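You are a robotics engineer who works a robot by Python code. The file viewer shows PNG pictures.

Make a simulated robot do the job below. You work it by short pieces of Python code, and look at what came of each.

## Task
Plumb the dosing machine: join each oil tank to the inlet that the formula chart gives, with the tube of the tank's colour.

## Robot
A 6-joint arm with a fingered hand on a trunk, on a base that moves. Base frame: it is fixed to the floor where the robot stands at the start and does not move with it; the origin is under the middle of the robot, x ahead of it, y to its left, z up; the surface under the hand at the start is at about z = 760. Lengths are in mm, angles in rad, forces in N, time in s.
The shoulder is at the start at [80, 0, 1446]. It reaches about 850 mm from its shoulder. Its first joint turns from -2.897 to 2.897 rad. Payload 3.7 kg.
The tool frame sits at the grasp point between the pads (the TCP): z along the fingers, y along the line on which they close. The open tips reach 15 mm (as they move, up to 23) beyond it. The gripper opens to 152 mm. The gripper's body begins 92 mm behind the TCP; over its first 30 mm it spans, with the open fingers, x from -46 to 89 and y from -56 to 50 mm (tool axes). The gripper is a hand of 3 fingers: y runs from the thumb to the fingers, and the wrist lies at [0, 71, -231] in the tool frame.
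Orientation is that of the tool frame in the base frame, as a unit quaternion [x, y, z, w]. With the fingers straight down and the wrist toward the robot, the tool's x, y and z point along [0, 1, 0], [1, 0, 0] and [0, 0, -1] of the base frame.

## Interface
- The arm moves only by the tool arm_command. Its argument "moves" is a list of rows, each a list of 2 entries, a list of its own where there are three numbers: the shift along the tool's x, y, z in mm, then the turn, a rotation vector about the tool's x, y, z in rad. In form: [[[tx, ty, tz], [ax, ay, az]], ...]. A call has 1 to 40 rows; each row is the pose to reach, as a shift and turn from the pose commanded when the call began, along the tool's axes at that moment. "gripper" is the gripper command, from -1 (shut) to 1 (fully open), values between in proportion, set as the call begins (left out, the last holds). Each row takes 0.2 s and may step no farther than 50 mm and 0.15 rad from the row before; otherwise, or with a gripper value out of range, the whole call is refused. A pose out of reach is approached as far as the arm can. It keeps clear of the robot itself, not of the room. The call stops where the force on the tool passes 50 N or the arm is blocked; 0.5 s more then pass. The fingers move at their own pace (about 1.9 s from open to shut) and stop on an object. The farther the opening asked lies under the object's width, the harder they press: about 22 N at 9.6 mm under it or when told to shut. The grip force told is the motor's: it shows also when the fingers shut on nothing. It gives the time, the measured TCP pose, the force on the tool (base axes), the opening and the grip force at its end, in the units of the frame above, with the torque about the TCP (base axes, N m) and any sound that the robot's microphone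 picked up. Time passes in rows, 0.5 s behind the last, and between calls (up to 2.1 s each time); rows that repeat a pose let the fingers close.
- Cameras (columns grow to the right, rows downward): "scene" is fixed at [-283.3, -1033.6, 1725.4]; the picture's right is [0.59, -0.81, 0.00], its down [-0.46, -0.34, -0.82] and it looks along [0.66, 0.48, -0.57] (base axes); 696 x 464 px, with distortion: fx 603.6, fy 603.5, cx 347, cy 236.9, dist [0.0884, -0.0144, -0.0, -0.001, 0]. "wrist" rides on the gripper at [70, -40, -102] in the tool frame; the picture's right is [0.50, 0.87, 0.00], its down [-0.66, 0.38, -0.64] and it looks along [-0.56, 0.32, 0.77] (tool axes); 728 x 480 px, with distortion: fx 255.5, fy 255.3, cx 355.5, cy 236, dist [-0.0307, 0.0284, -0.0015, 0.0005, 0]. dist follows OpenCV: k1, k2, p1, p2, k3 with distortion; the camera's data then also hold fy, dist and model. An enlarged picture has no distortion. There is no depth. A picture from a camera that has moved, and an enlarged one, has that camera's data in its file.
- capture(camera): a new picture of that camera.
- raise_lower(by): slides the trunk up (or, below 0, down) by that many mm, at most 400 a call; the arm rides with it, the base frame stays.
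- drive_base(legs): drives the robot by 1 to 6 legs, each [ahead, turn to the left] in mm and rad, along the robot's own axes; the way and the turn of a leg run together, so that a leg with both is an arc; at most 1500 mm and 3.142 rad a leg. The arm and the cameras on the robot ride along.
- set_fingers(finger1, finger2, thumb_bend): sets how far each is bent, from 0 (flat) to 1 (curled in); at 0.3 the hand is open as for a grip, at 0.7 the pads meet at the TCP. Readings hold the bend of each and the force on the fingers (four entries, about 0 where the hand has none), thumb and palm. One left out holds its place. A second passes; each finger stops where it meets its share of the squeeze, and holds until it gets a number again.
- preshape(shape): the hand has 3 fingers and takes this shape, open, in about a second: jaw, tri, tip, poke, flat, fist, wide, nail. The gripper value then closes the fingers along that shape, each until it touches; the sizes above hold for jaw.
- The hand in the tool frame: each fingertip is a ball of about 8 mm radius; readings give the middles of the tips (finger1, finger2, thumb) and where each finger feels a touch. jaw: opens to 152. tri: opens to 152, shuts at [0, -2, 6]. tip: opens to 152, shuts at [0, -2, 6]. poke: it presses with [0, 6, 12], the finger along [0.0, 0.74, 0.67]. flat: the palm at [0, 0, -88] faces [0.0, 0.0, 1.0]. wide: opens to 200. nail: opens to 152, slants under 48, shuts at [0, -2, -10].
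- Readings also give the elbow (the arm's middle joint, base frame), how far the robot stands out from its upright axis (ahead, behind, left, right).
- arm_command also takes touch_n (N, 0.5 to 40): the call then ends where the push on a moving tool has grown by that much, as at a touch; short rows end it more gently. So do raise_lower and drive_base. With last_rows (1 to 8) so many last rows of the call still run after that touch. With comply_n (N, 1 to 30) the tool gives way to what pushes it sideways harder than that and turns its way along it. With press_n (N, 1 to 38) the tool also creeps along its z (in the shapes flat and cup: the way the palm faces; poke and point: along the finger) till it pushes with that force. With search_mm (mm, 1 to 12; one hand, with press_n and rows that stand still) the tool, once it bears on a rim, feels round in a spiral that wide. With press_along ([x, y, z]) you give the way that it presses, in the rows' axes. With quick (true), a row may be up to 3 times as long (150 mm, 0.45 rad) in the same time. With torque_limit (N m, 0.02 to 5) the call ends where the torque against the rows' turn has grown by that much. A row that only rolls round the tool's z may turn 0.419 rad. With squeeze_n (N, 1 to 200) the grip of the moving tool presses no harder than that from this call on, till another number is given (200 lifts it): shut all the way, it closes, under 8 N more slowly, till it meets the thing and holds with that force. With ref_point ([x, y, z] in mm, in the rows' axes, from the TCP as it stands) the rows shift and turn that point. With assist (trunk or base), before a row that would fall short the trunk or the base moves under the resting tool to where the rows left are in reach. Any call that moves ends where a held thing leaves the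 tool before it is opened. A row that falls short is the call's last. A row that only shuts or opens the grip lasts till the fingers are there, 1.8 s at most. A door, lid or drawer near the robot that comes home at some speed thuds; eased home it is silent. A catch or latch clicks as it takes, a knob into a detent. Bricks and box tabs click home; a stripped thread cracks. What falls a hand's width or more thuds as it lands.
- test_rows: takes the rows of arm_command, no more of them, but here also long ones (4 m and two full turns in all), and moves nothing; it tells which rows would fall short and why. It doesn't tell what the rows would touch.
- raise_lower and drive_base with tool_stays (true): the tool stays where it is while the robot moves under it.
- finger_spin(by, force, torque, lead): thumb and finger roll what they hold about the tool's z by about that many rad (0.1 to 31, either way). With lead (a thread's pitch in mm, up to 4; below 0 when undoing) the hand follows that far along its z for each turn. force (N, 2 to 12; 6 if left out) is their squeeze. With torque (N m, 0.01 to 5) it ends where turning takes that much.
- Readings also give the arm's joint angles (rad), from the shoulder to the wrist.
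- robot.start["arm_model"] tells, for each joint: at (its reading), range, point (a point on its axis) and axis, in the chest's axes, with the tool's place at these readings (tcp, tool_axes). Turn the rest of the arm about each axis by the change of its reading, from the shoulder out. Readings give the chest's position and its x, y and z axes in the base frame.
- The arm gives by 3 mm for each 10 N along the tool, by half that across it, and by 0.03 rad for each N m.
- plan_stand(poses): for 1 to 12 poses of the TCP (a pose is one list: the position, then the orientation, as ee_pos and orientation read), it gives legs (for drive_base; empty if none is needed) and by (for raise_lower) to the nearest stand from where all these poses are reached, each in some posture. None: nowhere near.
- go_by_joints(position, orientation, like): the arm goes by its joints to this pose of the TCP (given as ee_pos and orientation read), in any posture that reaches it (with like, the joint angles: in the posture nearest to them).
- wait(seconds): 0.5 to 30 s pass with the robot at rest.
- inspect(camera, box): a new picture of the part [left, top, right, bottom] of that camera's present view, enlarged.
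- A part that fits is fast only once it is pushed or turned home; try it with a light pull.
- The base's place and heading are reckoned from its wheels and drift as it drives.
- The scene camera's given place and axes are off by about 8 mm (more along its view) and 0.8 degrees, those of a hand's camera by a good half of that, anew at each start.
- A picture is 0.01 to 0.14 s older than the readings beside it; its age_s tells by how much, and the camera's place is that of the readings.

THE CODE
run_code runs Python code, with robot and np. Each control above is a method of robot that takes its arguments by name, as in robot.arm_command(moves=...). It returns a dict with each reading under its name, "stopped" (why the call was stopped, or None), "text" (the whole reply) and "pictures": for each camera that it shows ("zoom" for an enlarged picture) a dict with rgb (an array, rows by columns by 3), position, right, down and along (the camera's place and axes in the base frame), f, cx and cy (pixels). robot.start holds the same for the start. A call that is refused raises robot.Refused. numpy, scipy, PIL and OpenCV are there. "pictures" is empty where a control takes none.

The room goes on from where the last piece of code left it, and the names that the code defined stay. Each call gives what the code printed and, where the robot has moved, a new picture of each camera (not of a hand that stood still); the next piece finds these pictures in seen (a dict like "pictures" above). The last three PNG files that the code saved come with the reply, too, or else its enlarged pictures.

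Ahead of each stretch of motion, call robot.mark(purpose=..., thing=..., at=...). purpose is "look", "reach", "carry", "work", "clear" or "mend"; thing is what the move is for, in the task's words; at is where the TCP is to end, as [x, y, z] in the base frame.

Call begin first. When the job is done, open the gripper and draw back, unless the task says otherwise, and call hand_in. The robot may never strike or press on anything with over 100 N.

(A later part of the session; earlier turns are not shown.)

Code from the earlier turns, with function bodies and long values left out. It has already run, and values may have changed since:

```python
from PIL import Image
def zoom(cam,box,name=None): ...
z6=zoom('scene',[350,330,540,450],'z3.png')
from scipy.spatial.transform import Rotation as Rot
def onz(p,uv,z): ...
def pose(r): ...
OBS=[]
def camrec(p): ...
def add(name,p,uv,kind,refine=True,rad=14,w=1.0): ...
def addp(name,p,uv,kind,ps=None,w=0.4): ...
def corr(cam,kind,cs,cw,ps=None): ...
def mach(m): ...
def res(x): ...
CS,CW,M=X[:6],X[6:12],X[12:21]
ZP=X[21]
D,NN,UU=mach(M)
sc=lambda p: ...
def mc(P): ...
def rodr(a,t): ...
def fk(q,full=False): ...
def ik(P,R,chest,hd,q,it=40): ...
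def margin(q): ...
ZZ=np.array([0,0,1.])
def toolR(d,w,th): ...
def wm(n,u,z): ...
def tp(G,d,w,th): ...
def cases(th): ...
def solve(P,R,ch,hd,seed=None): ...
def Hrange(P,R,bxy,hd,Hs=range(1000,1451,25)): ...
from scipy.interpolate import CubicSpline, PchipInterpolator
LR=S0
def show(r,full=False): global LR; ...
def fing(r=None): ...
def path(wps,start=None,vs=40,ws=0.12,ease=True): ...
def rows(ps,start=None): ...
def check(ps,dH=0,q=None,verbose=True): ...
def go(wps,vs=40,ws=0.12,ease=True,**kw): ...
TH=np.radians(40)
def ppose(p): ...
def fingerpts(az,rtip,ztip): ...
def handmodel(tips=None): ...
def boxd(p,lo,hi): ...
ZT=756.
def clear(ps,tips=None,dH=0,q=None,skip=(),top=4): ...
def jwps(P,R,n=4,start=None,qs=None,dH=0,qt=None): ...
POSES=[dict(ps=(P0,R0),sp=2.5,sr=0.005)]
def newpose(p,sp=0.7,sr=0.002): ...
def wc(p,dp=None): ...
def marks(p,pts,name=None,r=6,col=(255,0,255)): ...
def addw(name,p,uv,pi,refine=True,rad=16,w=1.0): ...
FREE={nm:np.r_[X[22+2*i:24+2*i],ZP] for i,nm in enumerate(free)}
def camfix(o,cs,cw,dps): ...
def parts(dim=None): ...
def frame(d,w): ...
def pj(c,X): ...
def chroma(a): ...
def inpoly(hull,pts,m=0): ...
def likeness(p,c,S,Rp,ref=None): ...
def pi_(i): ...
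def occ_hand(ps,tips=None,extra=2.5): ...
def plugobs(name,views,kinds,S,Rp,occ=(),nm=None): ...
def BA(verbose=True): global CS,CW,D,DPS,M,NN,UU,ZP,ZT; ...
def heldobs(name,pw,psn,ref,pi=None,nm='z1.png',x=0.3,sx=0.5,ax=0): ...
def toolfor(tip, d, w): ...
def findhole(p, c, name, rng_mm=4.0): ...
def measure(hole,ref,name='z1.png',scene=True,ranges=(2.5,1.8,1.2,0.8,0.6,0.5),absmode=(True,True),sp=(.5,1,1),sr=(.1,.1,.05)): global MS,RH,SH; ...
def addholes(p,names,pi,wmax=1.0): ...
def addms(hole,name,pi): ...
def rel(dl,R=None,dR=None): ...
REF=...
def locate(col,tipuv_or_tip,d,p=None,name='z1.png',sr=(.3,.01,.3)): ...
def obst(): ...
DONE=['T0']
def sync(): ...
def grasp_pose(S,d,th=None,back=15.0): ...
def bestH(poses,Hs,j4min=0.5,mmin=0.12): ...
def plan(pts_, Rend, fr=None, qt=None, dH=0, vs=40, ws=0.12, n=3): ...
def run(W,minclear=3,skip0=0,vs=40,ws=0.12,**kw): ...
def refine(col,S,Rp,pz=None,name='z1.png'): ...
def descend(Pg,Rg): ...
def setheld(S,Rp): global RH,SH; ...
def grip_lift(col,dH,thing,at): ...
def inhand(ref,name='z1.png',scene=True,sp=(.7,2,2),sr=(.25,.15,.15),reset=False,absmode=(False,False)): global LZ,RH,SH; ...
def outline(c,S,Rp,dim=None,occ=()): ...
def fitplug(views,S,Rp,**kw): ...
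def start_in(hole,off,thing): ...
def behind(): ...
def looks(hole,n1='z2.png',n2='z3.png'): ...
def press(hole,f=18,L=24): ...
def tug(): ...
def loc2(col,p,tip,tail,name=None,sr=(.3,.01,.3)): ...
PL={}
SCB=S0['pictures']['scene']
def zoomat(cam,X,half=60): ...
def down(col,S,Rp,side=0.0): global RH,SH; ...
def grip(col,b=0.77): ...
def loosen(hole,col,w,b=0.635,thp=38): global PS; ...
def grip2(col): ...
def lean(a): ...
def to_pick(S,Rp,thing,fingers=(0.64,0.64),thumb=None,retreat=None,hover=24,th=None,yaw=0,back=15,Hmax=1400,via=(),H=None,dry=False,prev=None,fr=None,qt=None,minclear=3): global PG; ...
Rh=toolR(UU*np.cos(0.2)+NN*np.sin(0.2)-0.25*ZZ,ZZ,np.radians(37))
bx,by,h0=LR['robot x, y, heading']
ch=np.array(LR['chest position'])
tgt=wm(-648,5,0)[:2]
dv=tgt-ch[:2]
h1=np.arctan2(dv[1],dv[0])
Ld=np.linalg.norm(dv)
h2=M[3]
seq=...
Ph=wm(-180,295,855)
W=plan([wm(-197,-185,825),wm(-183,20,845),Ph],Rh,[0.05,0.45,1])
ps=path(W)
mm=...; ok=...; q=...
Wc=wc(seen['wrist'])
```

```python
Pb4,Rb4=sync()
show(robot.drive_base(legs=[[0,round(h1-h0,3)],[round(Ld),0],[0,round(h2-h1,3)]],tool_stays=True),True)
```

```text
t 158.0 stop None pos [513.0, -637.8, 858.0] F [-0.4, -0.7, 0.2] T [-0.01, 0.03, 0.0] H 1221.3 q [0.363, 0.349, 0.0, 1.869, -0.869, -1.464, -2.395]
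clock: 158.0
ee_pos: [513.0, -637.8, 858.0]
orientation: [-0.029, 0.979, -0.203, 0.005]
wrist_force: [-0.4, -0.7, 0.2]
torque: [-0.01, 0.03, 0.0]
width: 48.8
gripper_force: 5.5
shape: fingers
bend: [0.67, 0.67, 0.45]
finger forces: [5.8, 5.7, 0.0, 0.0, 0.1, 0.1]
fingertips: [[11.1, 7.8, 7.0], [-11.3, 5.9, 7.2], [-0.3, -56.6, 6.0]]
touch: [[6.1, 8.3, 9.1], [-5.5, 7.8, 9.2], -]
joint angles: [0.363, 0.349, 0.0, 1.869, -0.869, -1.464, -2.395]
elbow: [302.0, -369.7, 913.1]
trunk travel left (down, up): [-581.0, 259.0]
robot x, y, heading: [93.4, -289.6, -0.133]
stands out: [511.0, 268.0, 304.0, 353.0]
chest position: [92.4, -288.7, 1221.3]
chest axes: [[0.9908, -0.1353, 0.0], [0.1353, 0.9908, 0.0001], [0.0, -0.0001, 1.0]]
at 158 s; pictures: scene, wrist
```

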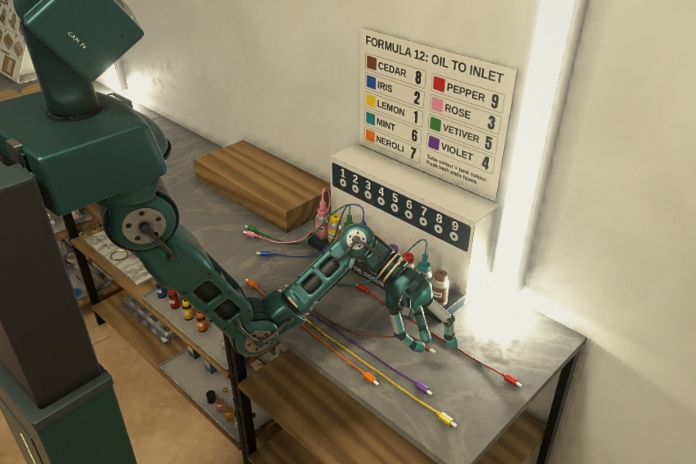

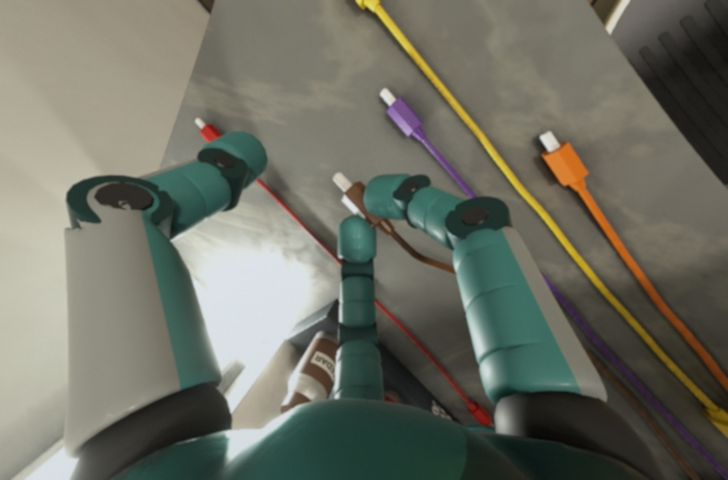

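```python
PL['redR']=loc2('red',z6,(627,214),(556,174))
PL['violetR']=loc2('violet',z6,(300,246),(235,204))
PL['orangeR']=loc2('orange',z6,(103,211),(47,165))
PL['yellowR']=loc2('yellow',z6,(389,361),(320,315))
Wb=robot.capture(camera='wrist')['pictures']['wrist'];Wc=wc(Wb);A_=[];B_=[];ims=[]
for k,col,uv in(('redR','red',(199,121)),('violetR','violet',(385,92)),('orangeR','orange',(546,136))):
    S,Rp,_=PL[k];T=onz(Wc,uv,ZP);S1=T-12*Rp[:,0];c1=zoomat('wrist',S1-6*Rp[:,0],61)
    S2,R2,inf=fitplug([(c1,wc(c1))],S1,Rp,sp=(5,5,.05),sr=(.1,.01,.1),ref=REF[col],name=None,occ=occ_hand(ppose(c1),extra=.5),ranges=(5,3.5,2.5,1.5,1,.7,.6));print(k,S2-S,pi_(inf));A_.append(S);B_.append(S2);ims.append(inf['img'][0][0][0])
Image.fromarray(np.concatenate(ims,1)).save('z1.png')
A_=np.array(A_)[:,:2];B_=np.array(B_)[:,:2];a0,b0=A_.mean(0),B_.mean(0);a=A_-a0;b=B_-b0
psi=np.arctan2((a[:,0]*b[:,1]-a[:,1]*b[:,0]).sum(),(a*b).sum());print(psi,b0-a0,(a@rodr(ZZ,psi)[:2,:2].T-b))
```

```text
red S [ 605.84 -799.23  766.89] m [-68.88 443.72 766.89] dir n,u 0.015 1.0 {'n': [84], 'rms': 0.051, 'shift': [-0.0, -0.0], 'rot': [0.6, 0.0, -1.9]}
violet S [ 480.11 -664.45  766.89] m [-212.09  327.69  766.89] dir n,u 0.002 1.0 {'n': [88], 'rms': 0.042, 'shift': [-0.0, -0.0], 'rot': [-1.5, -0.1, -1.8]}
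orange S [ 437.99 -564.43  766.89] m [-267.68  234.48  766.89] dir n,u -0.038 0.999 {'n': [88], 'rms': 0.066, 'shift': [0.0, 0.0], 'rot': [3.7, 0.1, 1.7]}
yellow S [ 440.28 -739.95  766.89] m [-241.06  407.99  766.89] dir n,u 0.1 0.995 {'n': [70], 'rms': 0.079, 'shift': [-0.0, -0.0], 'rot': [-24.5, -0.0, 4.1]}
redR [-4.49 -7.37  0.01] {'n': [58], 'rms': 0.039, 'shift': [0.0, -0.0], 'rot': [0.3, -0.3, -0.7]}
violetR [-3.65 -6.07 -0.03] {'n': [83], 'rms': 0.044, 'shift': [0.0, -0.0], 'rot': [-1.7, -0.0, -0.5]}
orangeR [-2.69 -5.21  0.02] {'n': [89], 'rms': 0.07, 'shift': [0.0, -0.0], 'rot': [2.1, 0.4, -1.7]}
-0.009223251309866618 [-3.61 -6.22] [[-0.26  0.26]
 [ 0.15  0.11]
 [ 0.11 -0.36]]
at 158 s; pictures: z1.png
```

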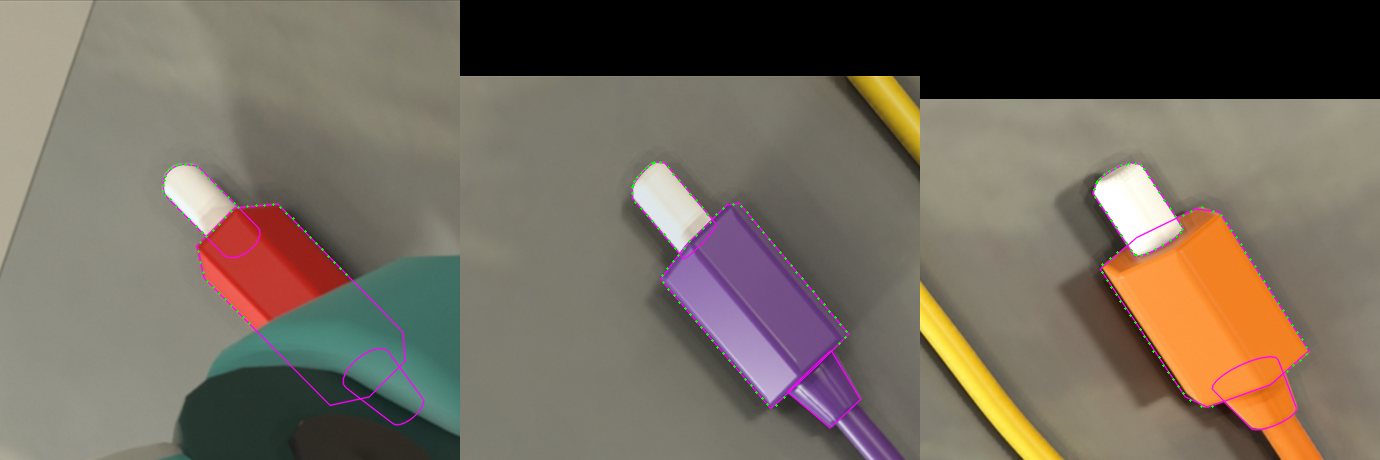

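```python
TRZ=np.eye(3);TRT=np.zeros(3)
def shift_world(psi,a0,b0):
    global TRZ,TRT,M,D,NN,UU
    Rz=rodr(ZZ,psi);t=np.r_[b0,0]-Rz@np.r_[a0,0];f=lambda p:Rz@p+t
    TRZ,TRT=Rz@TRZ,f(TRT)
    for o in OBS:
        if o['kind']=='scene':
            c=dict(o['cam']);c['position']=f(c['position'])
            for k in('right','down','along'): c[k]=Rz@c[k]
            o['cam']=c
    for p in POSES: p['ps']=(f(p['ps'][0]),Rz@p['ps'][1]);p['sp']=max(p['sp'],2.0)
    for k in FREE: FREE[k]=f(FREE[k])
    for k in PL: PL[k]=(f(PL[k][0]),Rz@PL[k][1],PL[k][2])
    M=M.copy();M[:3]=f(M[:3]);M[3]+=psi;D,NN,UU=mach(M)
def camrec(p):
    c={k:v for k,v in p.items() if k!='rgb'}
    if np.allclose(c['position'],SCB['position'],atol=0.2):
        c['position']=TRZ@c['position']+TRT
        for k in('right','down','along'): c[k]=TRZ@c[k]
    return c
print(seen['scene']['position'],SCB['position'])
shift_world(psi,a0,b0)
inhand(REF['brown'])
Pt,Rt=toolfor(D['T8']+[0,0,8],-ZZ,-NN)
Ht,qt=bestH([(Pt+[0,0,25],Rt)],range(1250,1470,10),mmin=0.25);print(Ht,qt,mc(LR['chest position']))
```

```text
[ -283.3 -1033.6  1725.4] [ -283.3 -1033.6  1725.4]
inhand mid [ 0.35  7.31 13.69] tip [  2.78 -15.62  27.73] pitch 31.5 yaw 5.2 {'n': [42, 48], 'rms': 0.066, 'shift': [0.0, -0.0, 0.52, 0.18], 'rot': [-15.7, -4.5, 1.3]}
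1310 [ 0.42  0.46  0.    1.61  0.04 -1.74 -0.39] [-648.53    7.   1221.3 ]
at 158 s; pictures: z1.png
```

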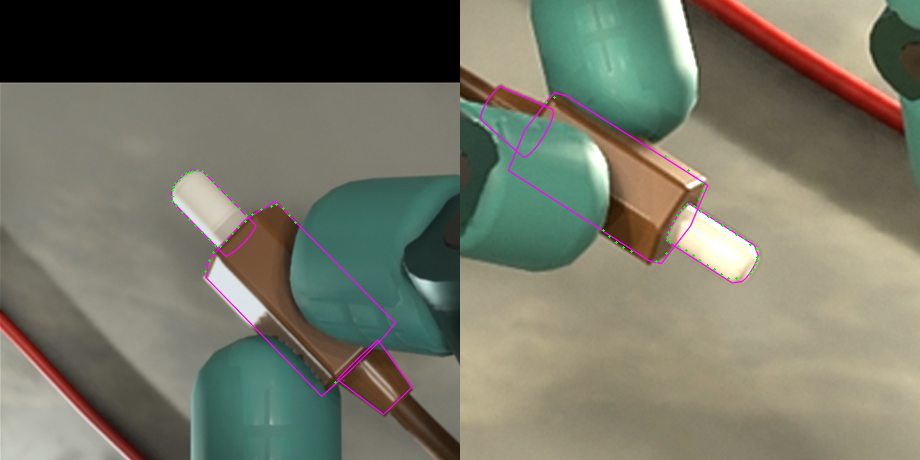

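```python
show(robot.raise_lower(by=85));P,R=sync()
W=plan([Pt-45*NN+25*UU+[0,0,28],Pt],Rt,[0.85,1]);run(W);fing()
off=measure('T8',REF['brown'],sr=(.2,.15,.1))
o1=zoom('scene',[220,200,460,360],'z2.png')
```

```text
t 159.6 stop None pos [513.5, -637.7, 942.7] F [-0.7, -0.3, -0.1] T [0.02, -0.02, 0.0] H 1303.4 q [0.363, 0.351, 0.0, 1.873, -0.867, -1.468, -2.398]
  > touch: [[6.4, 8.6, 8.2], [-6.5, 8.4, 8.7], -]
rows 20 ok True margin 0.25 maxstep 0.14 min|j6| 1.49 elbow z 993 end [ 0.42  0.44  0.    1.57  0.04 -1.68 -0.39]
  clear [('th6', 'tanks', np.float64(12.6), 19), ('f14', 'plugT7', np.float64(13.1), 19), ('f15', 'plugT7', np.float64(13.6), 19)]
t 163.9 stop None pos [690.2, -567.2, 909.3] F [-0.4, 0.2, 0.1] T [0.0, 0.04, 0.02] H 1303.5 q [0.421, 0.438, 0.0, 1.569, 0.045, -1.677, -0.4]
  > touch: [[6.0, 8.0, 9.5], [-6.2, 8.3, 9.0], -]
  bend [0.68, 0.67, 0.45] ff [5.8, 5.6, 0.0, 0.0, 0.1, 0.0] tips [[10.5, 6.8, 6.3], [-11.3, 5.9, 7.2], [-0.3, -56.6, 6.0]] w 48.4 gf 6.4
inhand tip [  2.15 -15.63  27.49] pitch 31.7 yaw 3.2 {'n': [32, 28], 'rms': 0.04, 'shift': [0.0, -0.0, 0.3, 2.04], 'rot': [5.9, -0.2, 2.0]} hole w 0.30 r 3.58 s 0.60 r 3.32
  hole-tip (n,u,z) wrist+pose [-0.79 -2.12 -9.35]
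  hole-tip (n,u,z) two views  [-0.77 -2.16 -9.19] skew [1.1, 1.1] [1.0, 1.0]
  plug dir (n,u,z) [ 0.    0.03 -1.  ] pose [ 690.26 -568.9   908.43] [690.2, -567.2, 909.3]
at 164 s; pictures: scene, wrist, z1.png, z2.png
```

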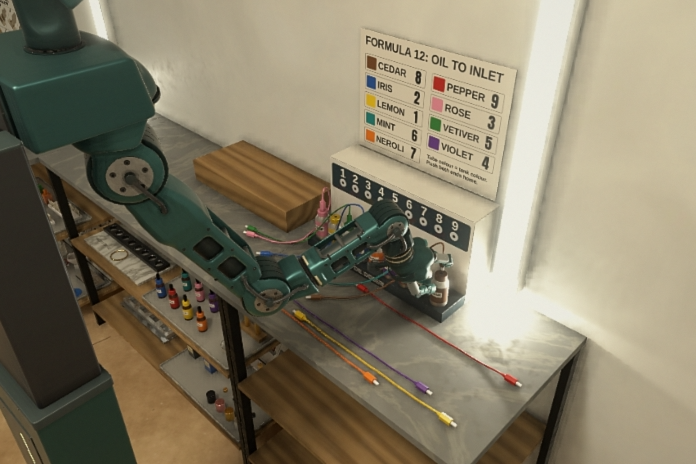

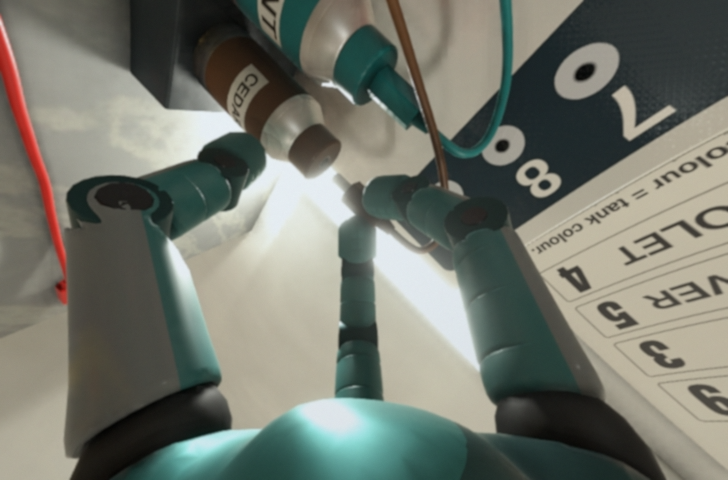

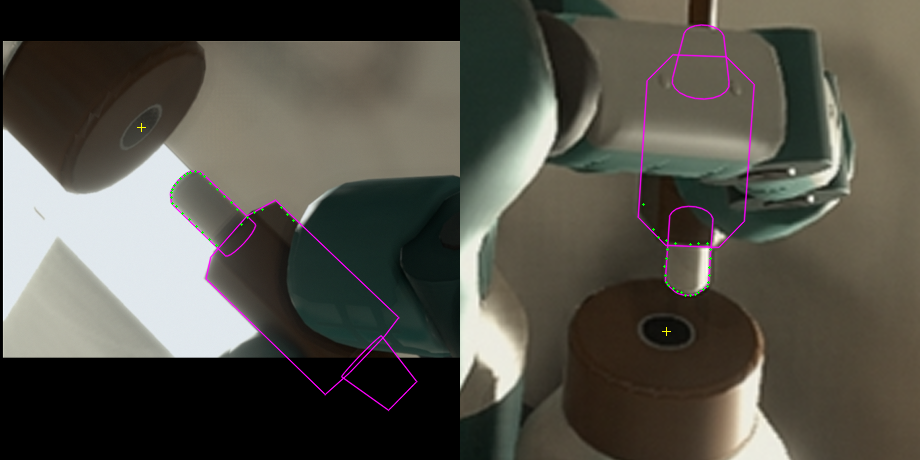

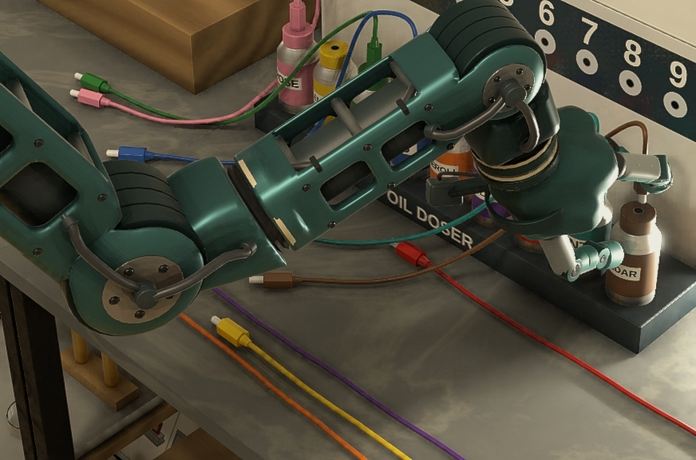

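```python
pi6=newpose(MS['pw'],sp=1.2);addms('T8','H_3',pi6)
g2=zoom('wrist',[460,30,640,190]);addholes(g2,['I6','I7'],pi6)
f1,f2=start_in('T8',off,'brown tube into the cedar tank')
```

```text
t 166.4 stop stopped in row 10: the force on the tool changed by as much as was asked; the commanded pose now lies on the row's line, as far along as the tool got pos [689.7, -564.5, 893.6] F [-0.2, 0.8, -1.4] T [-0.01, 0.02, 0.02] H 1303.4 q [0.415, 0.419, 0.0, 1.545, 0.044, -1.627, -0.4]
  > touch: [[4.0, 8.2, 11.9], [-5.0, 8.6, 9.6], -]
  bend [0.68, 0.68, 0.45] ff [7.0, 6.4, 0.1, 0.1, 0.0, 0.0] tips [[9.9, 6.2, 6.0], [-9.7, 5.5, 6.5], [-0.3, -56.6, 6.0]] w 48.2 gf 6.9
moved 3.824672036526067 deep by the arm
at 166 s; pictures: scene, wrist, z1.png, z2.png
```

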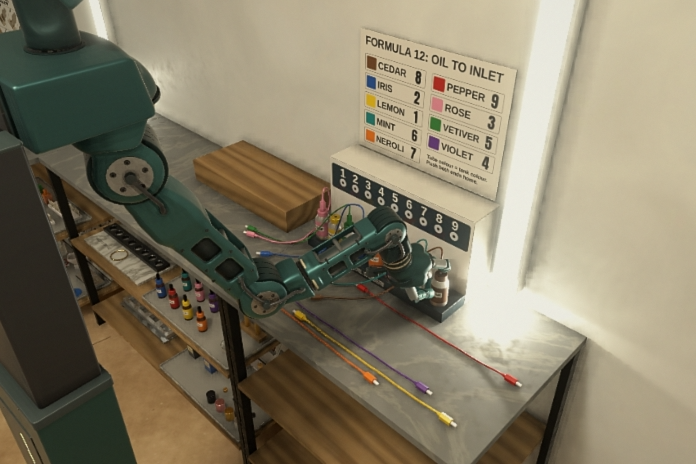

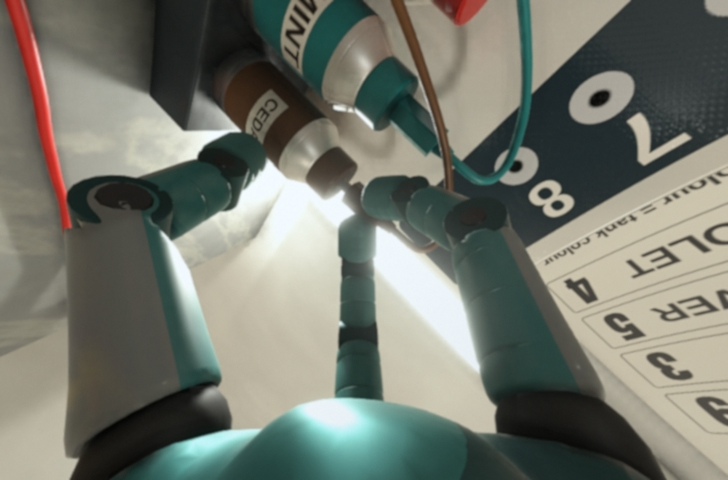

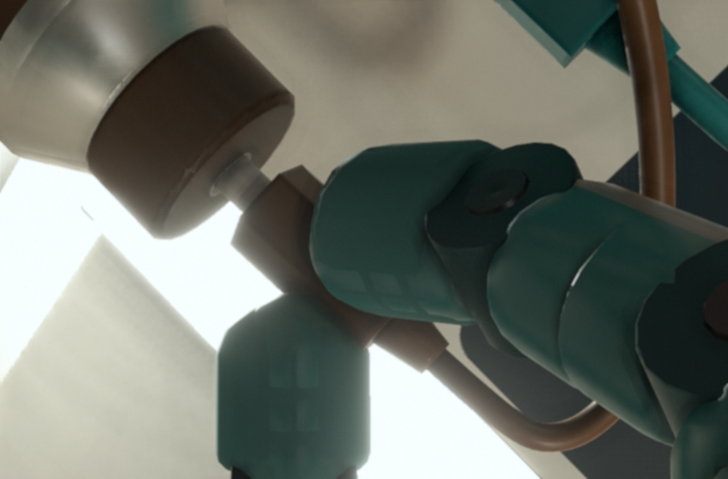

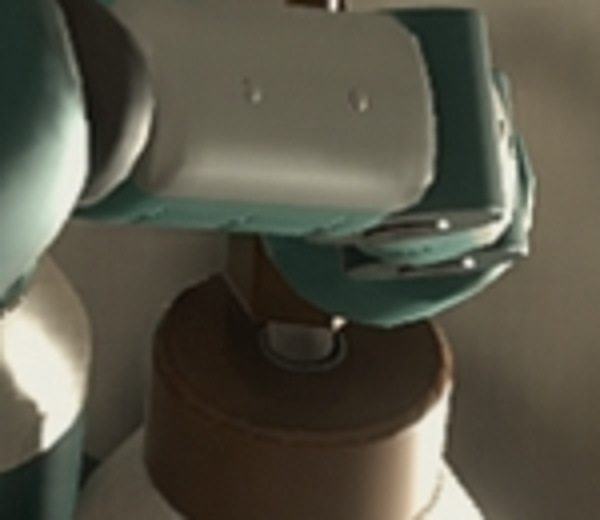

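```python
def finish(hole,col,w,thp=38):
    if loosen(hole,col,w,thp=thp):
        behind()
        if max(abs(t[0]) for t in LR['fingertips'][:2])<9.5 and press(hole): tug();DONE.append(hole)
    return looks(hole)
finish('T8','brown',-NN,thp=36);print(DONE)
```

```text
t 167.5 stop None pos [691.6, -564.7, 895.1] F [0.1, -0.5, 0.5] T [0.01, 0.0, 0.04] H 1303.5 q [0.415, 0.419, 0.0, 1.545, 0.044, -1.627, -0.4]
shoulder-hole [-0.61 -0.5   5.87] moved in hand [ 0.01 -0.46  0.31] dir [ 0.    0.06 -1.  ] {'n': [18], 'rms': 0.033, 'shift': [0.0, 0.0], 'rot': [3.7, -0.4, 1.2]}
['T0', 'T2', 'T3', 'T7']
at 168 s; pictures: scene, wrist, z1.png, z2.png, z3.png
```

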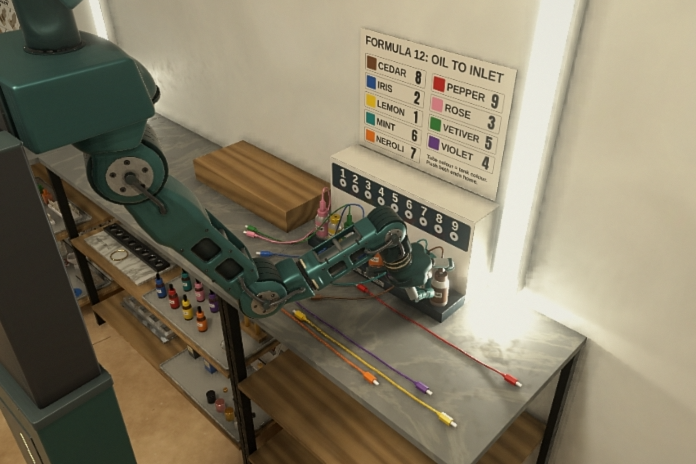

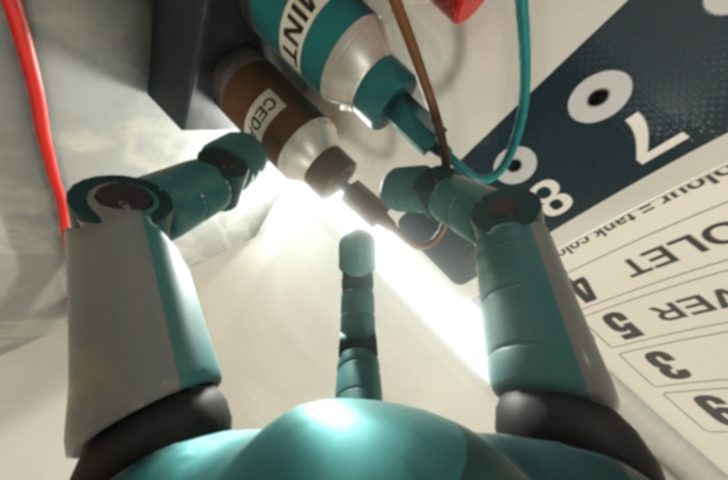

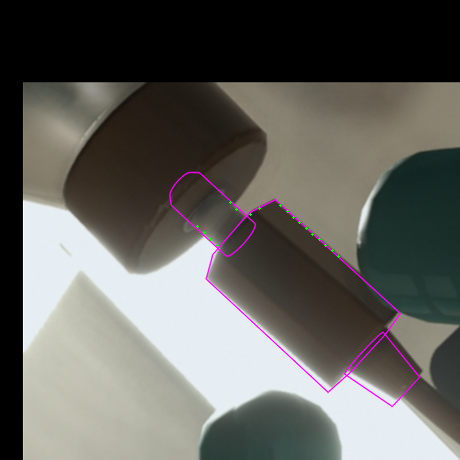

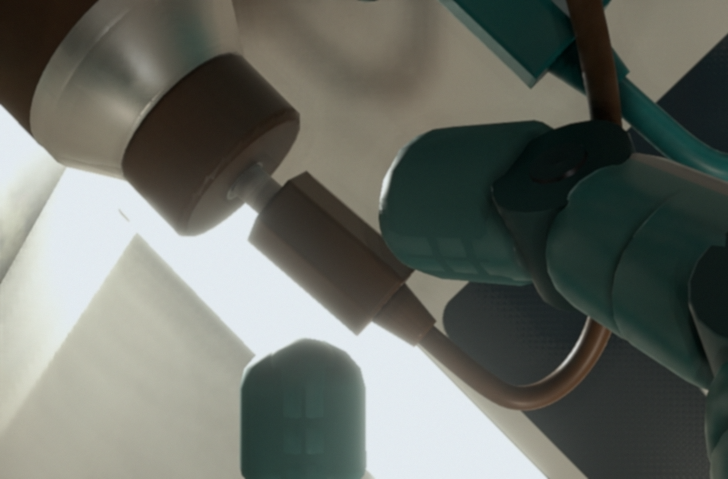

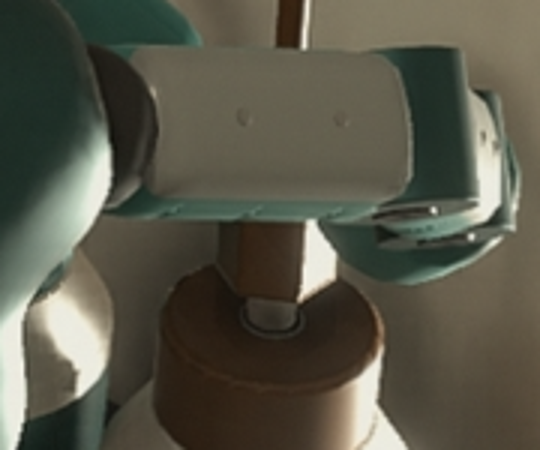

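```python
behind()
if max(abs(t[0]) for t in LR['fingertips'][:2])<9.5 and press('T8'): tug();DONE.append('T8')
looks('T8');o1=zoom('scene',[280,255,396,332],'z1.png')
```

```text
t 168.4 stop None pos [696.4, -563.7, 909.2] F [-0.7, 0.3, 0.8] T [0.01, -0.04, 0.01] H 1303.5 q [0.429, 0.522, 0.0, 1.48, 0.096, -1.78, -0.38]
t 169.3 stop None pos [696.3, -564.9, 911.7] F [0.0, 0.9, 1.9] T [0.02, 0.0, 0.01] H 1303.5 q [0.429, 0.524, 0.0, 1.48, 0.096, -1.782, -0.38]
  bend [0.72, 0.72, 0.45] ff [0.0, 0.1, 0.0, 0.1, 0.1, 0.0] tips [[5.8, 2.9, -0.7], [-5.6, 2.8, 0.0], [-0.3, -56.6, 6.0]] w 45.1 gf 0.1
t 171.9 stop stopped in row 10: the force on the tool changed by as much as was asked; the commanded pose now lies on the row's line, as far along as the tool got pos [695.3, -566.5, 902.9] F [-1.9, -1.8, 3.9] T [-0.01, -0.02, 0.01] H 1303.1 q [0.431, 0.513, 0.0, 1.461, 0.098, -1.744, -0.384]
  > heard: snap
went 8.3
t 172.9 stop None pos [698.1, -566.0, 910.1] F [-0.8, -0.4, -1.2] T [-0.03, 0.0, 0.02] H 1303.1 q [0.428, 0.525, 0.0, 1.478, 0.098, -1.78, -0.379]
at 173 s; pictures: scene, wrist, z2.png, z3.png, z1.png
```

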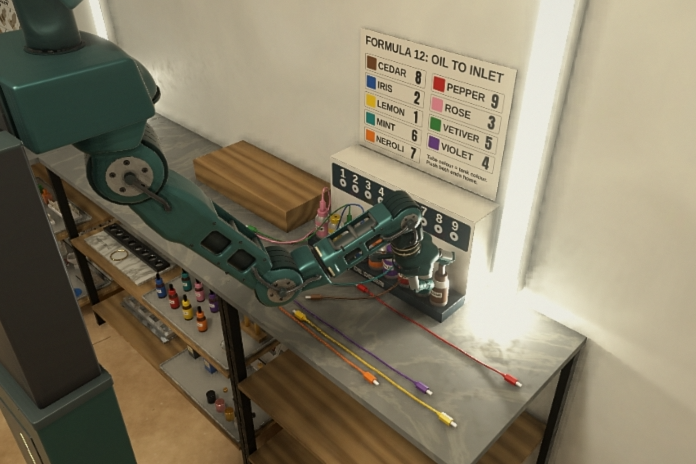

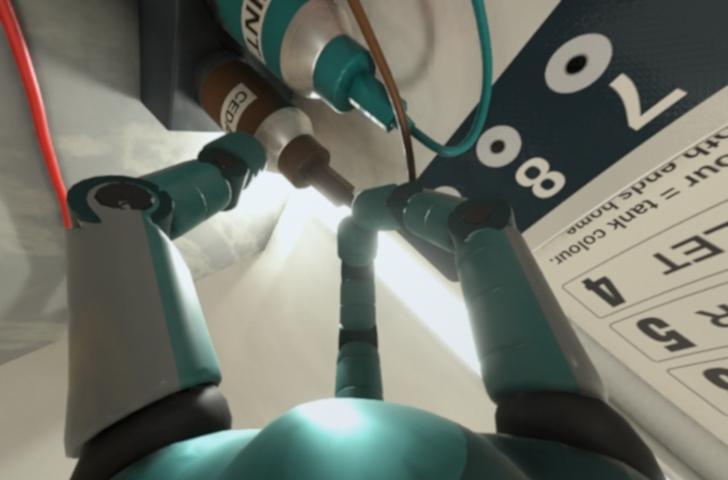

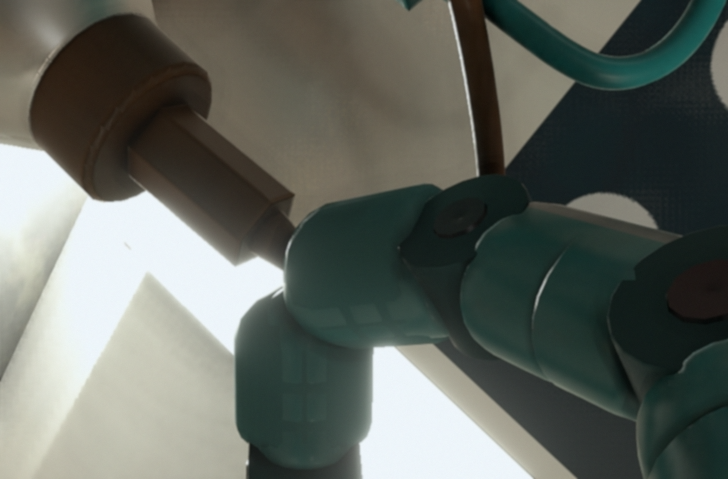

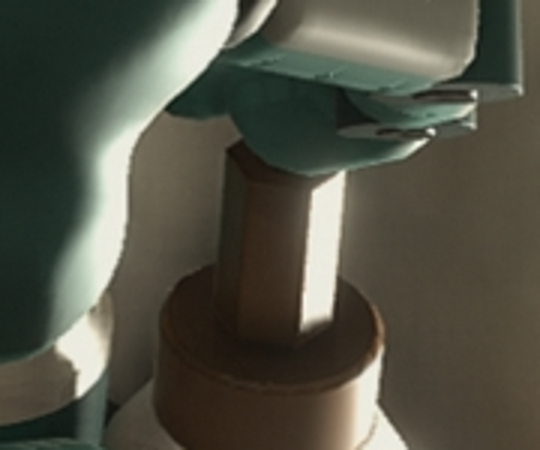

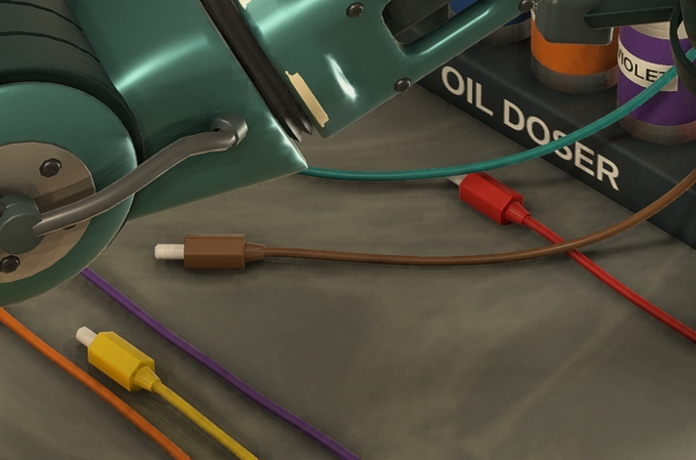

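```python
BA(False)
Sb,Rb,pzb=PL['brownL']=loc2('brown',o1,(156,251),(268,252),'z1.png')
bxy=np.array(LR['chest position'][:2]);hd=LR['robot x, y, heading'][2]
def scan(S,Rp,yaws,ths,Hs=(1200,1250,1300,1350),back=15,tips=None):
    for yaw in yaws:
        for t in ths:
            d=rodr(ZZ,np.radians(yaw))@Rp[:,0];Pg,Rg=grasp_pose(S-back*Rp[:,0]*[1,1,0]+15*d*[1,1,0],d,np.radians(t));o=[];qq=None
            for H in Hs:
                q=solve(Pg-[0,0,3],Rg,np.r_[bxy,H],hd);o.append('--' if q is None else '%d m%.2f j4 %.1f'%(H,margin(q),q[3]))
                if q is not None: qq,HH=q,H
            print(yaw,t,o,end='')
            if qq is not None: clear([(Pg,Rg)],tips=tips,dH=HH-LR['chest position'][2],q=qq,top=2,skip=[(f+str(i),'bench') for f in('f1','f2') for i in range(7)])
            else: print()
OPEN=[[17,10,6],[-17,10,6],[0,-100,0]]
scan(Sb,Rb,(-10,-15,-20),(33,38),tips=OPEN)
def wroll(a): return ZZ*np.cos(np.radians(a))+UU*np.sin(np.radians(a))
for a in(-20,0,20):
    for H in(1250,1303,1350):
        P_,R_=tp(D['I7']-30*NN,NN,wroll(a),np.radians(36));print(a,H,ik(P_,R_,np.r_[bxy,H],hd,[0.3,0.4,0,1.5,0.6,-0.7,2.4]))
```

```text
brown S [ 564.65 -300.08  766.51] m [-179.69  -51.84  766.51] dir n,u -0.664 -0.748 {'n': [80], 'rms': 0.062, 'shift': [0.0, -0.0], 'rot': [3.7, -0.1, -1.5]}
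-10 33 ['1200 m-0.31 j4 0.9', '1250 m-0.19 j4 0.6', '--', '--']  clear [('wrist', 'plugT7', np.float64(21.7), 0), ('wrist', 'caps', np.float64(31.7), 0)]
-10 38 ['1200 m-0.30 j4 0.7', '--', '--', '--']  clear [('wrist', 'plugT7', np.float64(6.9), 0), ('wrist', 'caps', np.float64(15.0), 0)]
-15 33 ['1200 m-0.26 j4 1.0', '1250 m-0.17 j4 0.8', '--', '--']  clear [('wrist', 'plugT7', np.float64(32.5), 0), ('wrist', 'caps', np.float64(41.9), 0)]
-15 38 ['1200 m-0.26 j4 0.9', '1250 m-0.14 j4 0.5', '--', '--']  clear [('wrist', 'plugT7', np.float64(20.7), 0), ('wrist', 'caps', np.float64(26.9), 0)]
-20 33 ['1200 m-0.21 j4 1.1', '1250 m-0.14 j4 0.9', '1300 m0.03 j4 0.4', '--']  clear [('wrist', 'plugT7', np.float64(45.3), 0), ('wrist', 'caps', np.float64(53.4), 0)]
-20 38 ['1200 m-0.21 j4 1.0', '1250 m-0.13 j4 0.7', '--', '--']  clear [('wrist', 'plugT7', np.float64(36.1), 0), ('wrist', 'caps', np.float64(40.3), 0)]
-20 1250 (array([ 0.2 ,  0.45,  0.  ,  1.73,  0.12, -0.85,  2.68]), True)
-20 1303 (array([ 0.2 ,  0.39,  0.  ,  1.62,  0.15, -0.68,  2.65]), True)
-20 1350 (array([ 0.2 ,  0.36,  0.  ,  1.49,  0.19, -0.51,  2.6 ]), True)
0 1250 (array([ 0.32,  0.5 ,  0.  ,  1.69,  0.37, -0.91,  2.83]), True)
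0 1303 (array([ 0.32,  0.44,  0.  ,  1.58,  0.44, -0.75,  2.74]), True)
0 1350 (array([ 0.32,  0.4 ,  0.  ,  1.45,  0.53, -0.61,  2.62]), True)
20 1250 (array([ 0.43,  0.54,  0.  ,  1.58,  0.63, -0.91,  2.96]), True)
20 1303 (array([ 0.43,  0.48,  0.  ,  1.46,  0.73, -0.78,  2.81]), True)
20 1350 (array([ 0.43,  0.46,  0.  ,  1.33,  0.86, -0.67,  2.64]), True)
at 173 s; pictures: z1.png
```

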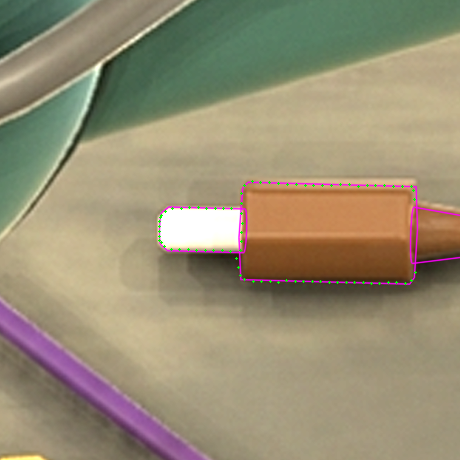

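```python
scan(Sb,Rb,(-24,-28),(30,33),Hs=(1280,1303,1325,1345),tips=OPEN)
def inlet_pose(i,roll,skew,thd,stand=30):
    dl=np.array([np.sin(np.radians(skew)),-np.cos(np.radians(thd))*np.cos(np.radians(skew)),np.sin(np.radians(thd))*np.cos(np.radians(skew))])
    Ft=frame(dl,[0,-np.sin(TH),-np.cos(TH)]);R=frame(NN,wroll(roll))@Ft.T
    return D['I%d'%i]-stand*NN-R@np.array([0,9.5,9.5]),R
def branches(P,R,H):
    q=solve(P,R,np.r_[bxy,H],hd)
    if q is None: return []
    q2=q.copy();q2[4]+=np.pi;q2[6]+=np.pi;q2[5]*=-1;q2[[4,6]]=(q2[[4,6]]+np.pi)%(2*np.pi)-np.pi
    return [q,q2]
print('skew sign check',(grasp_pose(Sb,rodr(ZZ,-0.4)@Rb[:,0])[1].T@Rb[:,0]))
for i,skew in((7,-15),(7,0),(5,-10),(4,0),(2,0),(1,-10)):
    print('inlet',i,'skew',skew)
    for H in(1150,1300,1420):
        o=[]
        for roll in(-30,-15,0,15,30):
            for q in branches(*inlet_pose(i,roll,skew,34),H):
                if margin(q)>0.05 and q[6]>0 and q[3]>.35: o.append('r%d m%.2f j5 %.1f j6 %.2f j7 %.1f'%(roll,margin(q),q[4],q[5],q[6]))
        print('  ',H,o)
```

```text
-24 30 ['1280 m-0.04 j4 0.9', '1303 m0.02 j4 0.7', '1325 m0.11 j4 0.5', '--']  clear [('th6', 'bench', np.float64(61.6), 0), ('wrist', 'plugT7', np.float64(62.6), 0)]
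-24 33 ['1280 m-0.04 j4 0.8', '1303 m0.03 j4 0.6', '--', '--']  clear [('wrist', 'plugT7', np.float64(56.5), 0), ('cam', 'caps', np.float64(60.9), 0)]
-28 30 ['1280 m-0.00 j4 1.0', '1303 m0.05 j4 0.8', '1325 m0.11 j4 0.6', '--']  clear [('th6', 'bench', np.float64(61.6), 0), ('cam', 'caps', np.float64(62.7), 0)]
-28 33 ['1280 m-0.01 j4 0.9', '1303 m0.05 j4 0.7', '1325 m0.14 j4 0.4', '--']  clear [('cam', 'caps', np.float64(60.9), 0), ('cam', 'tanks', np.float64(63.6), 0)]
skew sign check [-0.39 -0.71  0.59]
inlet 7 skew -15
   1150 ['r-30 m0.10 j5 -0.4 j6 -0.98 j7 2.9']
   1300 ['r-30 m0.39 j5 2.4 j6 0.57 j7 0.1', 'r-15 m0.12 j5 2.7 j6 0.68 j7 0.1', 'r30 m0.06 j5 -2.8 j6 0.87 j7 0.2']
   1420 ['r-30 m0.60 j5 1.5 j6 0.36 j7 1.1', 'r-15 m0.62 j5 2.2 j6 0.31 j7 0.6']
inlet 7 skew 0
   1150 ['r-30 m0.38 j5 -0.0 j6 -1.15 j7 2.6', 'r-15 m0.21 j5 0.1 j6 -1.22 j7 2.8']
   1300 ['r-30 m0.35 j5 -0.1 j6 -0.68 j7 2.7', 'r-15 m0.30 j5 0.2 j6 -0.76 j7 2.7', 'r0 m0.23 j5 0.4 j6 -0.82 j7 2.8', 'r15 m0.17 j5 0.6 j6 -0.84 j7 2.8', 'r30 m0.14 j5 0.9 j6 -0.84 j7 2.9']
   1420 ['r-30 m0.26 j5 -0.1 j6 -0.25 j7 2.7', 'r-15 m0.51 j5 0.4 j6 -0.35 j7 2.5', 'r0 m0.61 j5 0.7 j6 -0.45 j7 2.4', 'r15 m0.68 j5 1.0 j6 -0.53 j7 2.3', 'r30 m0.77 j5 1.3 j6 -0.61 j7 2.2']
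inlet 5 skew -10
   1150 ['r-30 m0.05 j5 -0.5 j6 -1.08 j7 3.0']
   1300 ['r-30 m0.27 j5 2.4 j6 0.69 j7 0.2', 'r-15 m0.20 j5 2.7 j6 0.76 j7 0.2']
   1420 ['r-30 m0.49 j5 1.7 j6 0.47 j7 0.9', 'r-15 m0.55 j5 2.2 j6 0.41 j7 0.7', 'r0 m0.16 j5 2.7 j6 0.40 j7 0.4', 'r30 m0.19 j5 -2.7 j6 0.43 j7 0.0']
inlet 4 skew 0
   1150 ['r-30 m0.17 j5 -0.4 j6 -1.18 j7 2.8']
   1300 ['r30 m0.20 j5 -2.7 j6 0.75 j7 0.1']
   1420 ['r-30 m0.54 j5 2.2 j6 0.42 j7 0.5', 'r-15 m0.23 j5 2.6 j6 0.39 j7 0.3', 'r30 m0.29 j5 0.9 j6 -0.40 j7 2.7']
inlet 2 skew 0
   1150 []
   1300 ['r-30 m0.14 j5 2.4 j6 0.82 j7 0.2', 'r-15 m0.14 j5 2.6 j6 0.82 j7 0.2']
   1420 ['r-30 m0.40 j5 1.9 j6 0.56 j7 0.8', 'r-15 m0.47 j5 2.2 j6 0.49 j7 0.7', 'r0 m0.28 j5 2.6 j6 0.42 j7 0.6', 'r30 m0.14 j5 -2.7 j6 0.27 j7 0.1']
inlet 1 skew -10
   1150 []
   1300 ['r-30 m0.05 j5 1.9 j6 0.91 j7 0.6', 'r0 m0.05 j5 2.4 j6 0.91 j7 0.7', 'r15 m0.07 j5 2.6 j6 0.89 j7 0.7']
   1420 ['r-30 m0.12 j5 1.4 j6 0.84 j7 1.4', 'r-15 m0.24 j5 1.8 j6 0.72 j7 1.2', 'r0 m0.32 j5 2.1 j6 0.64 j7 1.1', 'r15 m0.42 j5 2.3 j6 0.54 j7 1.1', 'r30 m0.23 j5 2.6 j6 0.44 j7 1.1']
at 173 s; pictures: none, as the robot has not moved
```

```python
to_pick(Sb,Rb,'brown tube, loose plug',fingers=(0.63,0.63),thumb=0.16,retreat=-45*NN+[0,0,14],prev='brown tube at the cedar tank',H=1315,back=14,via=[wm(-135,60,880)],yaw=np.radians(-26),th=np.radians(31),fr=[0.1,0.75,1],dry=True)
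```

```text
rows 18 ok True margin -0.29 maxstep 0.15 min|j6| 1.87 elbow z 1016 end [ 0.28  0.55  0.    0.86  1.11 -2.01  1.21]
  clear [('f26', 'bench', np.float64(22.2), 15), ('f25', 'bench', np.float64(22.2), 15), ('f15', 'bench', np.float64(23.3), 15), ('f16', 'bench', np.float64(23.6), 15)]
H 1315 dH 11.900000000000091 at grasp
rows 1 ok True margin 0.06 maxstep 0.19 min|j6| 1.95 elbow z 1053 end [ 0.28  0.6   0.    0.66  1.06 -1.95  1.07]
  clear [('th6', 'bench', np.float64(35.7), 1), ('th5', 'bench', np.float64(41.9), 1), ('th4', 'bench', np.float64(50.5), 1), ('cam', 'caps', np.float64(62.8), 1), ('th3', 'bench', np.float64(64.0), 1)]
at 173 s; pictures: none, as the robot has not moved
```

```python
def jpath(keys,dH=0,start=None,vs=40,ws=0.12,js=0.22):
    # keys: poses (P,R[,seed]) or joint vectors; smooth joint-wise blend -> row poses
    ch=np.array(LR['chest position'])+[0,0,dH];hd=LR['robot x, y, heading'][2];Rz=rodr(ZZ,hd)
    P,R=start or pose(LR);q,_=ik(P,R,ch,hd,np.array(LR['joint angles']));Q=[q]
    for k in keys:
        if isinstance(k,tuple):
            q,ok=ik(k[0],k[1],ch,hd,k[2] if len(k)>2 else Q[-1],80);assert ok;Q.append(q)
        else: Q.append(np.array(k))
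    Q=np.array(Q);F=[fk(q) for q in Q]
    t=np.r_[0,np.cumsum([max(np.linalg.norm(b[0]-a[0])/vs,Rot.from_matrix(b[1]@a[1].T).magnitude()/ws,np.abs(qb-qa).max()/js,0.5) for a,b,qa,qb in zip(F[:-1],F[1:],Q[:-1],Q[1:])])]
    f=PchipInterpolator(t,Q) if len(t)>2 else (lambda s:Q[0]+np.outer(s/t[-1],Q[1]-Q[0]))
    s=np.linspace(0,t[-1],240);qq=f(s);FF=[fk(q) for q in qq];pp=np.array([a for a,_ in FF]);rr=Rot.from_matrix(np.array([b for _,b in FF]))
    c=np.r_[0,np.cumsum(np.maximum.reduce([np.linalg.norm(np.diff(pp,axis=0),axis=1)/vs,(rr[1:]*rr[:-1].inv()).magnitude()/ws,np.abs(np.diff(qq,axis=0)).max(1)/js])+1e-9)]
    n=int(np.ceil(c[-1]+1.35));wt=np.ones(n)
    if n>=3: wt[0]=0.5;wt[-1]=0.35
    if n>=6: wt[-2]=0.8
    qs=f(np.clip(np.interp(np.cumsum(wt)/wt.sum()*c[-1],c,s),0,t[-1]))
    ps=[(ch+Rz@fk(q)[0],Rz@fk(q)[1]) for q in qs]
    print('jpath rows',n,'margin %.2f'%min(margin(q) for q in qs),'end',qs[-1]);return ps,qs
def trace(ps,k=2): print(np.array([mc(p)-[0,0,ZT] for p,_ in ps[::k]+ps[-1:]]).round().astype(int).tolist())
PG=dict(yaw=np.radians(-26),back=14,th=np.radians(31))
def gp(S,Rp):
    d=rodr(ZZ,PG['yaw'])@Rp[:,0];return grasp_pose(S-PG['back']*Rp[:,0]*[1,1,0]+15*d*[1,1,0],d,PG['th'])
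Pg,Rg=gp(Sb,Rb);P,R=sync();P=P+[0,0,22]
qh=solve(Pg+[0,0,22],Rg,np.r_[bxy,1325],hd)
ps,qs=jpath([(P-50*NN-5*ZZ,R),(Pg+[0,0,22],Rg,qh)],dH=22,start=(P,R));trace(ps);clear(ps,tips=OPEN,dH=22)
```

```text
jpath rows 20 margin 0.02 end [ 0.28  0.57  0.    0.77  1.08 -1.98  1.14]
[[-28, 192, 171], [-61, 167, 163], [-58, 140, 149], [-59, 116, 129], [-66, 90, 106], [-78, 64, 85], [-95, 37, 67], [-117, 10, 52], [-142, -17, 44], [-167, -40, 42], [-172, -44, 42]]
  clear [('f26', 'bench', np.float64(22.4), 17), ('f16', 'bench', np.float64(23.5), 19), ('f25', 'bench', np.float64(23.9), 17), ('f15', 'caps', np.float64(25.2), 8)]
at 173 s; pictures: none, as the robot has not moved
```

```python
def via(pos,j5,j6,j7,dH=0):
    ch=np.array(LR['chest position'])+[0,0,dH];hd=LR['robot x, y, heading'][2];Pl=rodr(ZZ,hd).T@(pos-ch)
    q=np.array([-np.arctan2(Pl[1],Pl[0]-80),0.5,0,1.2,j5,j6,j7])
    for _ in range(60):
        p,r,J=fk(q,True);A=np.array([np.cross(J[i][1],p-J[i][0]) for i in(0,1,3)]).T
        dq=np.linalg.solve(A.T@A+50*np.eye(3),A.T@(Pl-p));q[[0,1,3]]+=dq*min(1,0.3/max(1e-9,np.abs(dq).max()))
    assert np.linalg.norm(fk(q)[0]-Pl)<1,'via out of reach'
    return q
TUBES={'pink':'T0','green':'T2','blue':'T3','teal':'T7','brown':'T8'};LOOSE={'pink':'pinkL','green':'greenL','blue':'blueL','teal':'tealL','brown':'brownL'}
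def tubepts(col):
    S,Rp,_=PL[LOOSE[col]];a=D[TUBES[col]];b=S-32*Rp[:,0];v=(b-a)*[1,1,0];L=np.linalg.norm(v);v/=L
    s=np.array([0,4,28,55,100,150,200,L]);h=np.array([145,168,182,150,80,30,8,6]);s=np.minimum(s,np.linspace(0,L,8)*1.2+[0,4,0,0,0,0,0,0])
    K=np.array([np.r_[(a+v*x)[:2],ZT+y] for x,y in zip(s,h)]);t=np.linspace(0,7,36)
    return np.stack([np.interp(t,range(8),K[:,i]) for i in range(3)],1)
def tubeclear(ps,tips=None,skip=()):
    HM=handmodel(tips);C=np.array([c for _,c,_ in HM]);rad=np.array([r for *_,r in HM]);o=[]
    for col in LOOSE:
        if col in skip: continue
        T=tubepts(col);dd=np.array([np.linalg.norm((p+C@r.T)[:,None]-T[None],axis=2).min(1)-rad for p,r in ps]);k,j=np.unravel_index(dd.argmin(),dd.shape);o.append((round(float(dd.min())),col,HM[j][0],int(k)))
    print('  tubes',sorted(o)[:3])
for v in [(-120,150,200,0.35,-1.55,0.1),(-130,130,190,0.5,-1.6,0.3)]:
    q1=via(wm(v[0],v[1],ZT+v[2]),*v[3:],dH=22);q2=via(wm(-185,10,ZT+110),1.05,-1.9,1.1,dH=22)
    ps,qs=jpath([(P-35*NN,R),q1,q2,(Pg+[0,0,22],Rg,qh)],dH=22,start=(P,R));trace(ps);clear(ps,tips=OPEN,dH=22);tubeclear(ps[3:-4],OPEN)
```

```text
jpath rows 26 margin 0.02 end [ 0.28  0.57  0.    0.77  1.08 -1.98  1.14]
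[[-28, 192, 173], [-80, 170, 176], [-105, 158, 189], [-120, 151, 200], [-121, 140, 194], [-126, 121, 180], [-135, 96, 164], [-148, 67, 147], [-166, 36, 130], [-186, 9, 108], [-176, -5, 70], [-168, -22, 46], [-170, -40, 41], [-172, -44, 42]]
  clear [('f26', 'bench', np.float64(21.5), 23), ('f25', 'bench', np.float64(23.1), 23), ('f16', 'bench', np.float64(23.3), 24), ('f15', 'bench', np.float64(25.3), 25)]
  tubes [(38, 'brown', 'f16', 18), (62, 'teal', 'f15', 18), (109, 'blue', 'cam', 18)]
jpath rows 25 margin 0.02 end [ 0.28  0.57  0.    0.77  1.08 -1.98  1.14]
[[-28, 192, 173], [-82, 167, 173], [-106, 151, 181], [-123, 139, 188], [-130, 127, 189], [-135, 108, 178], [-144, 82, 161], [-159, 52, 142], [-177, 23, 123], [-182, 2, 90], [-171, -13, 57], [-168, -32, 41], [-172, -44, 42], [-172, -44, 42]]
  clear [('f26', 'bench', np.float64(21.7), 22), ('f25', 'bench', np.float64(23.2), 22), ('f16', 'bench', np.float64(23.3), 23), ('f15', 'bench', np.float64(25.3), 24)]
  tubes [(39, 'brown', 'f16', 17), (63, 'teal', 'f15', 17), (110, 'blue', 'cam', 17)]
at 173 s; pictures: none, as the robot has not moved
```

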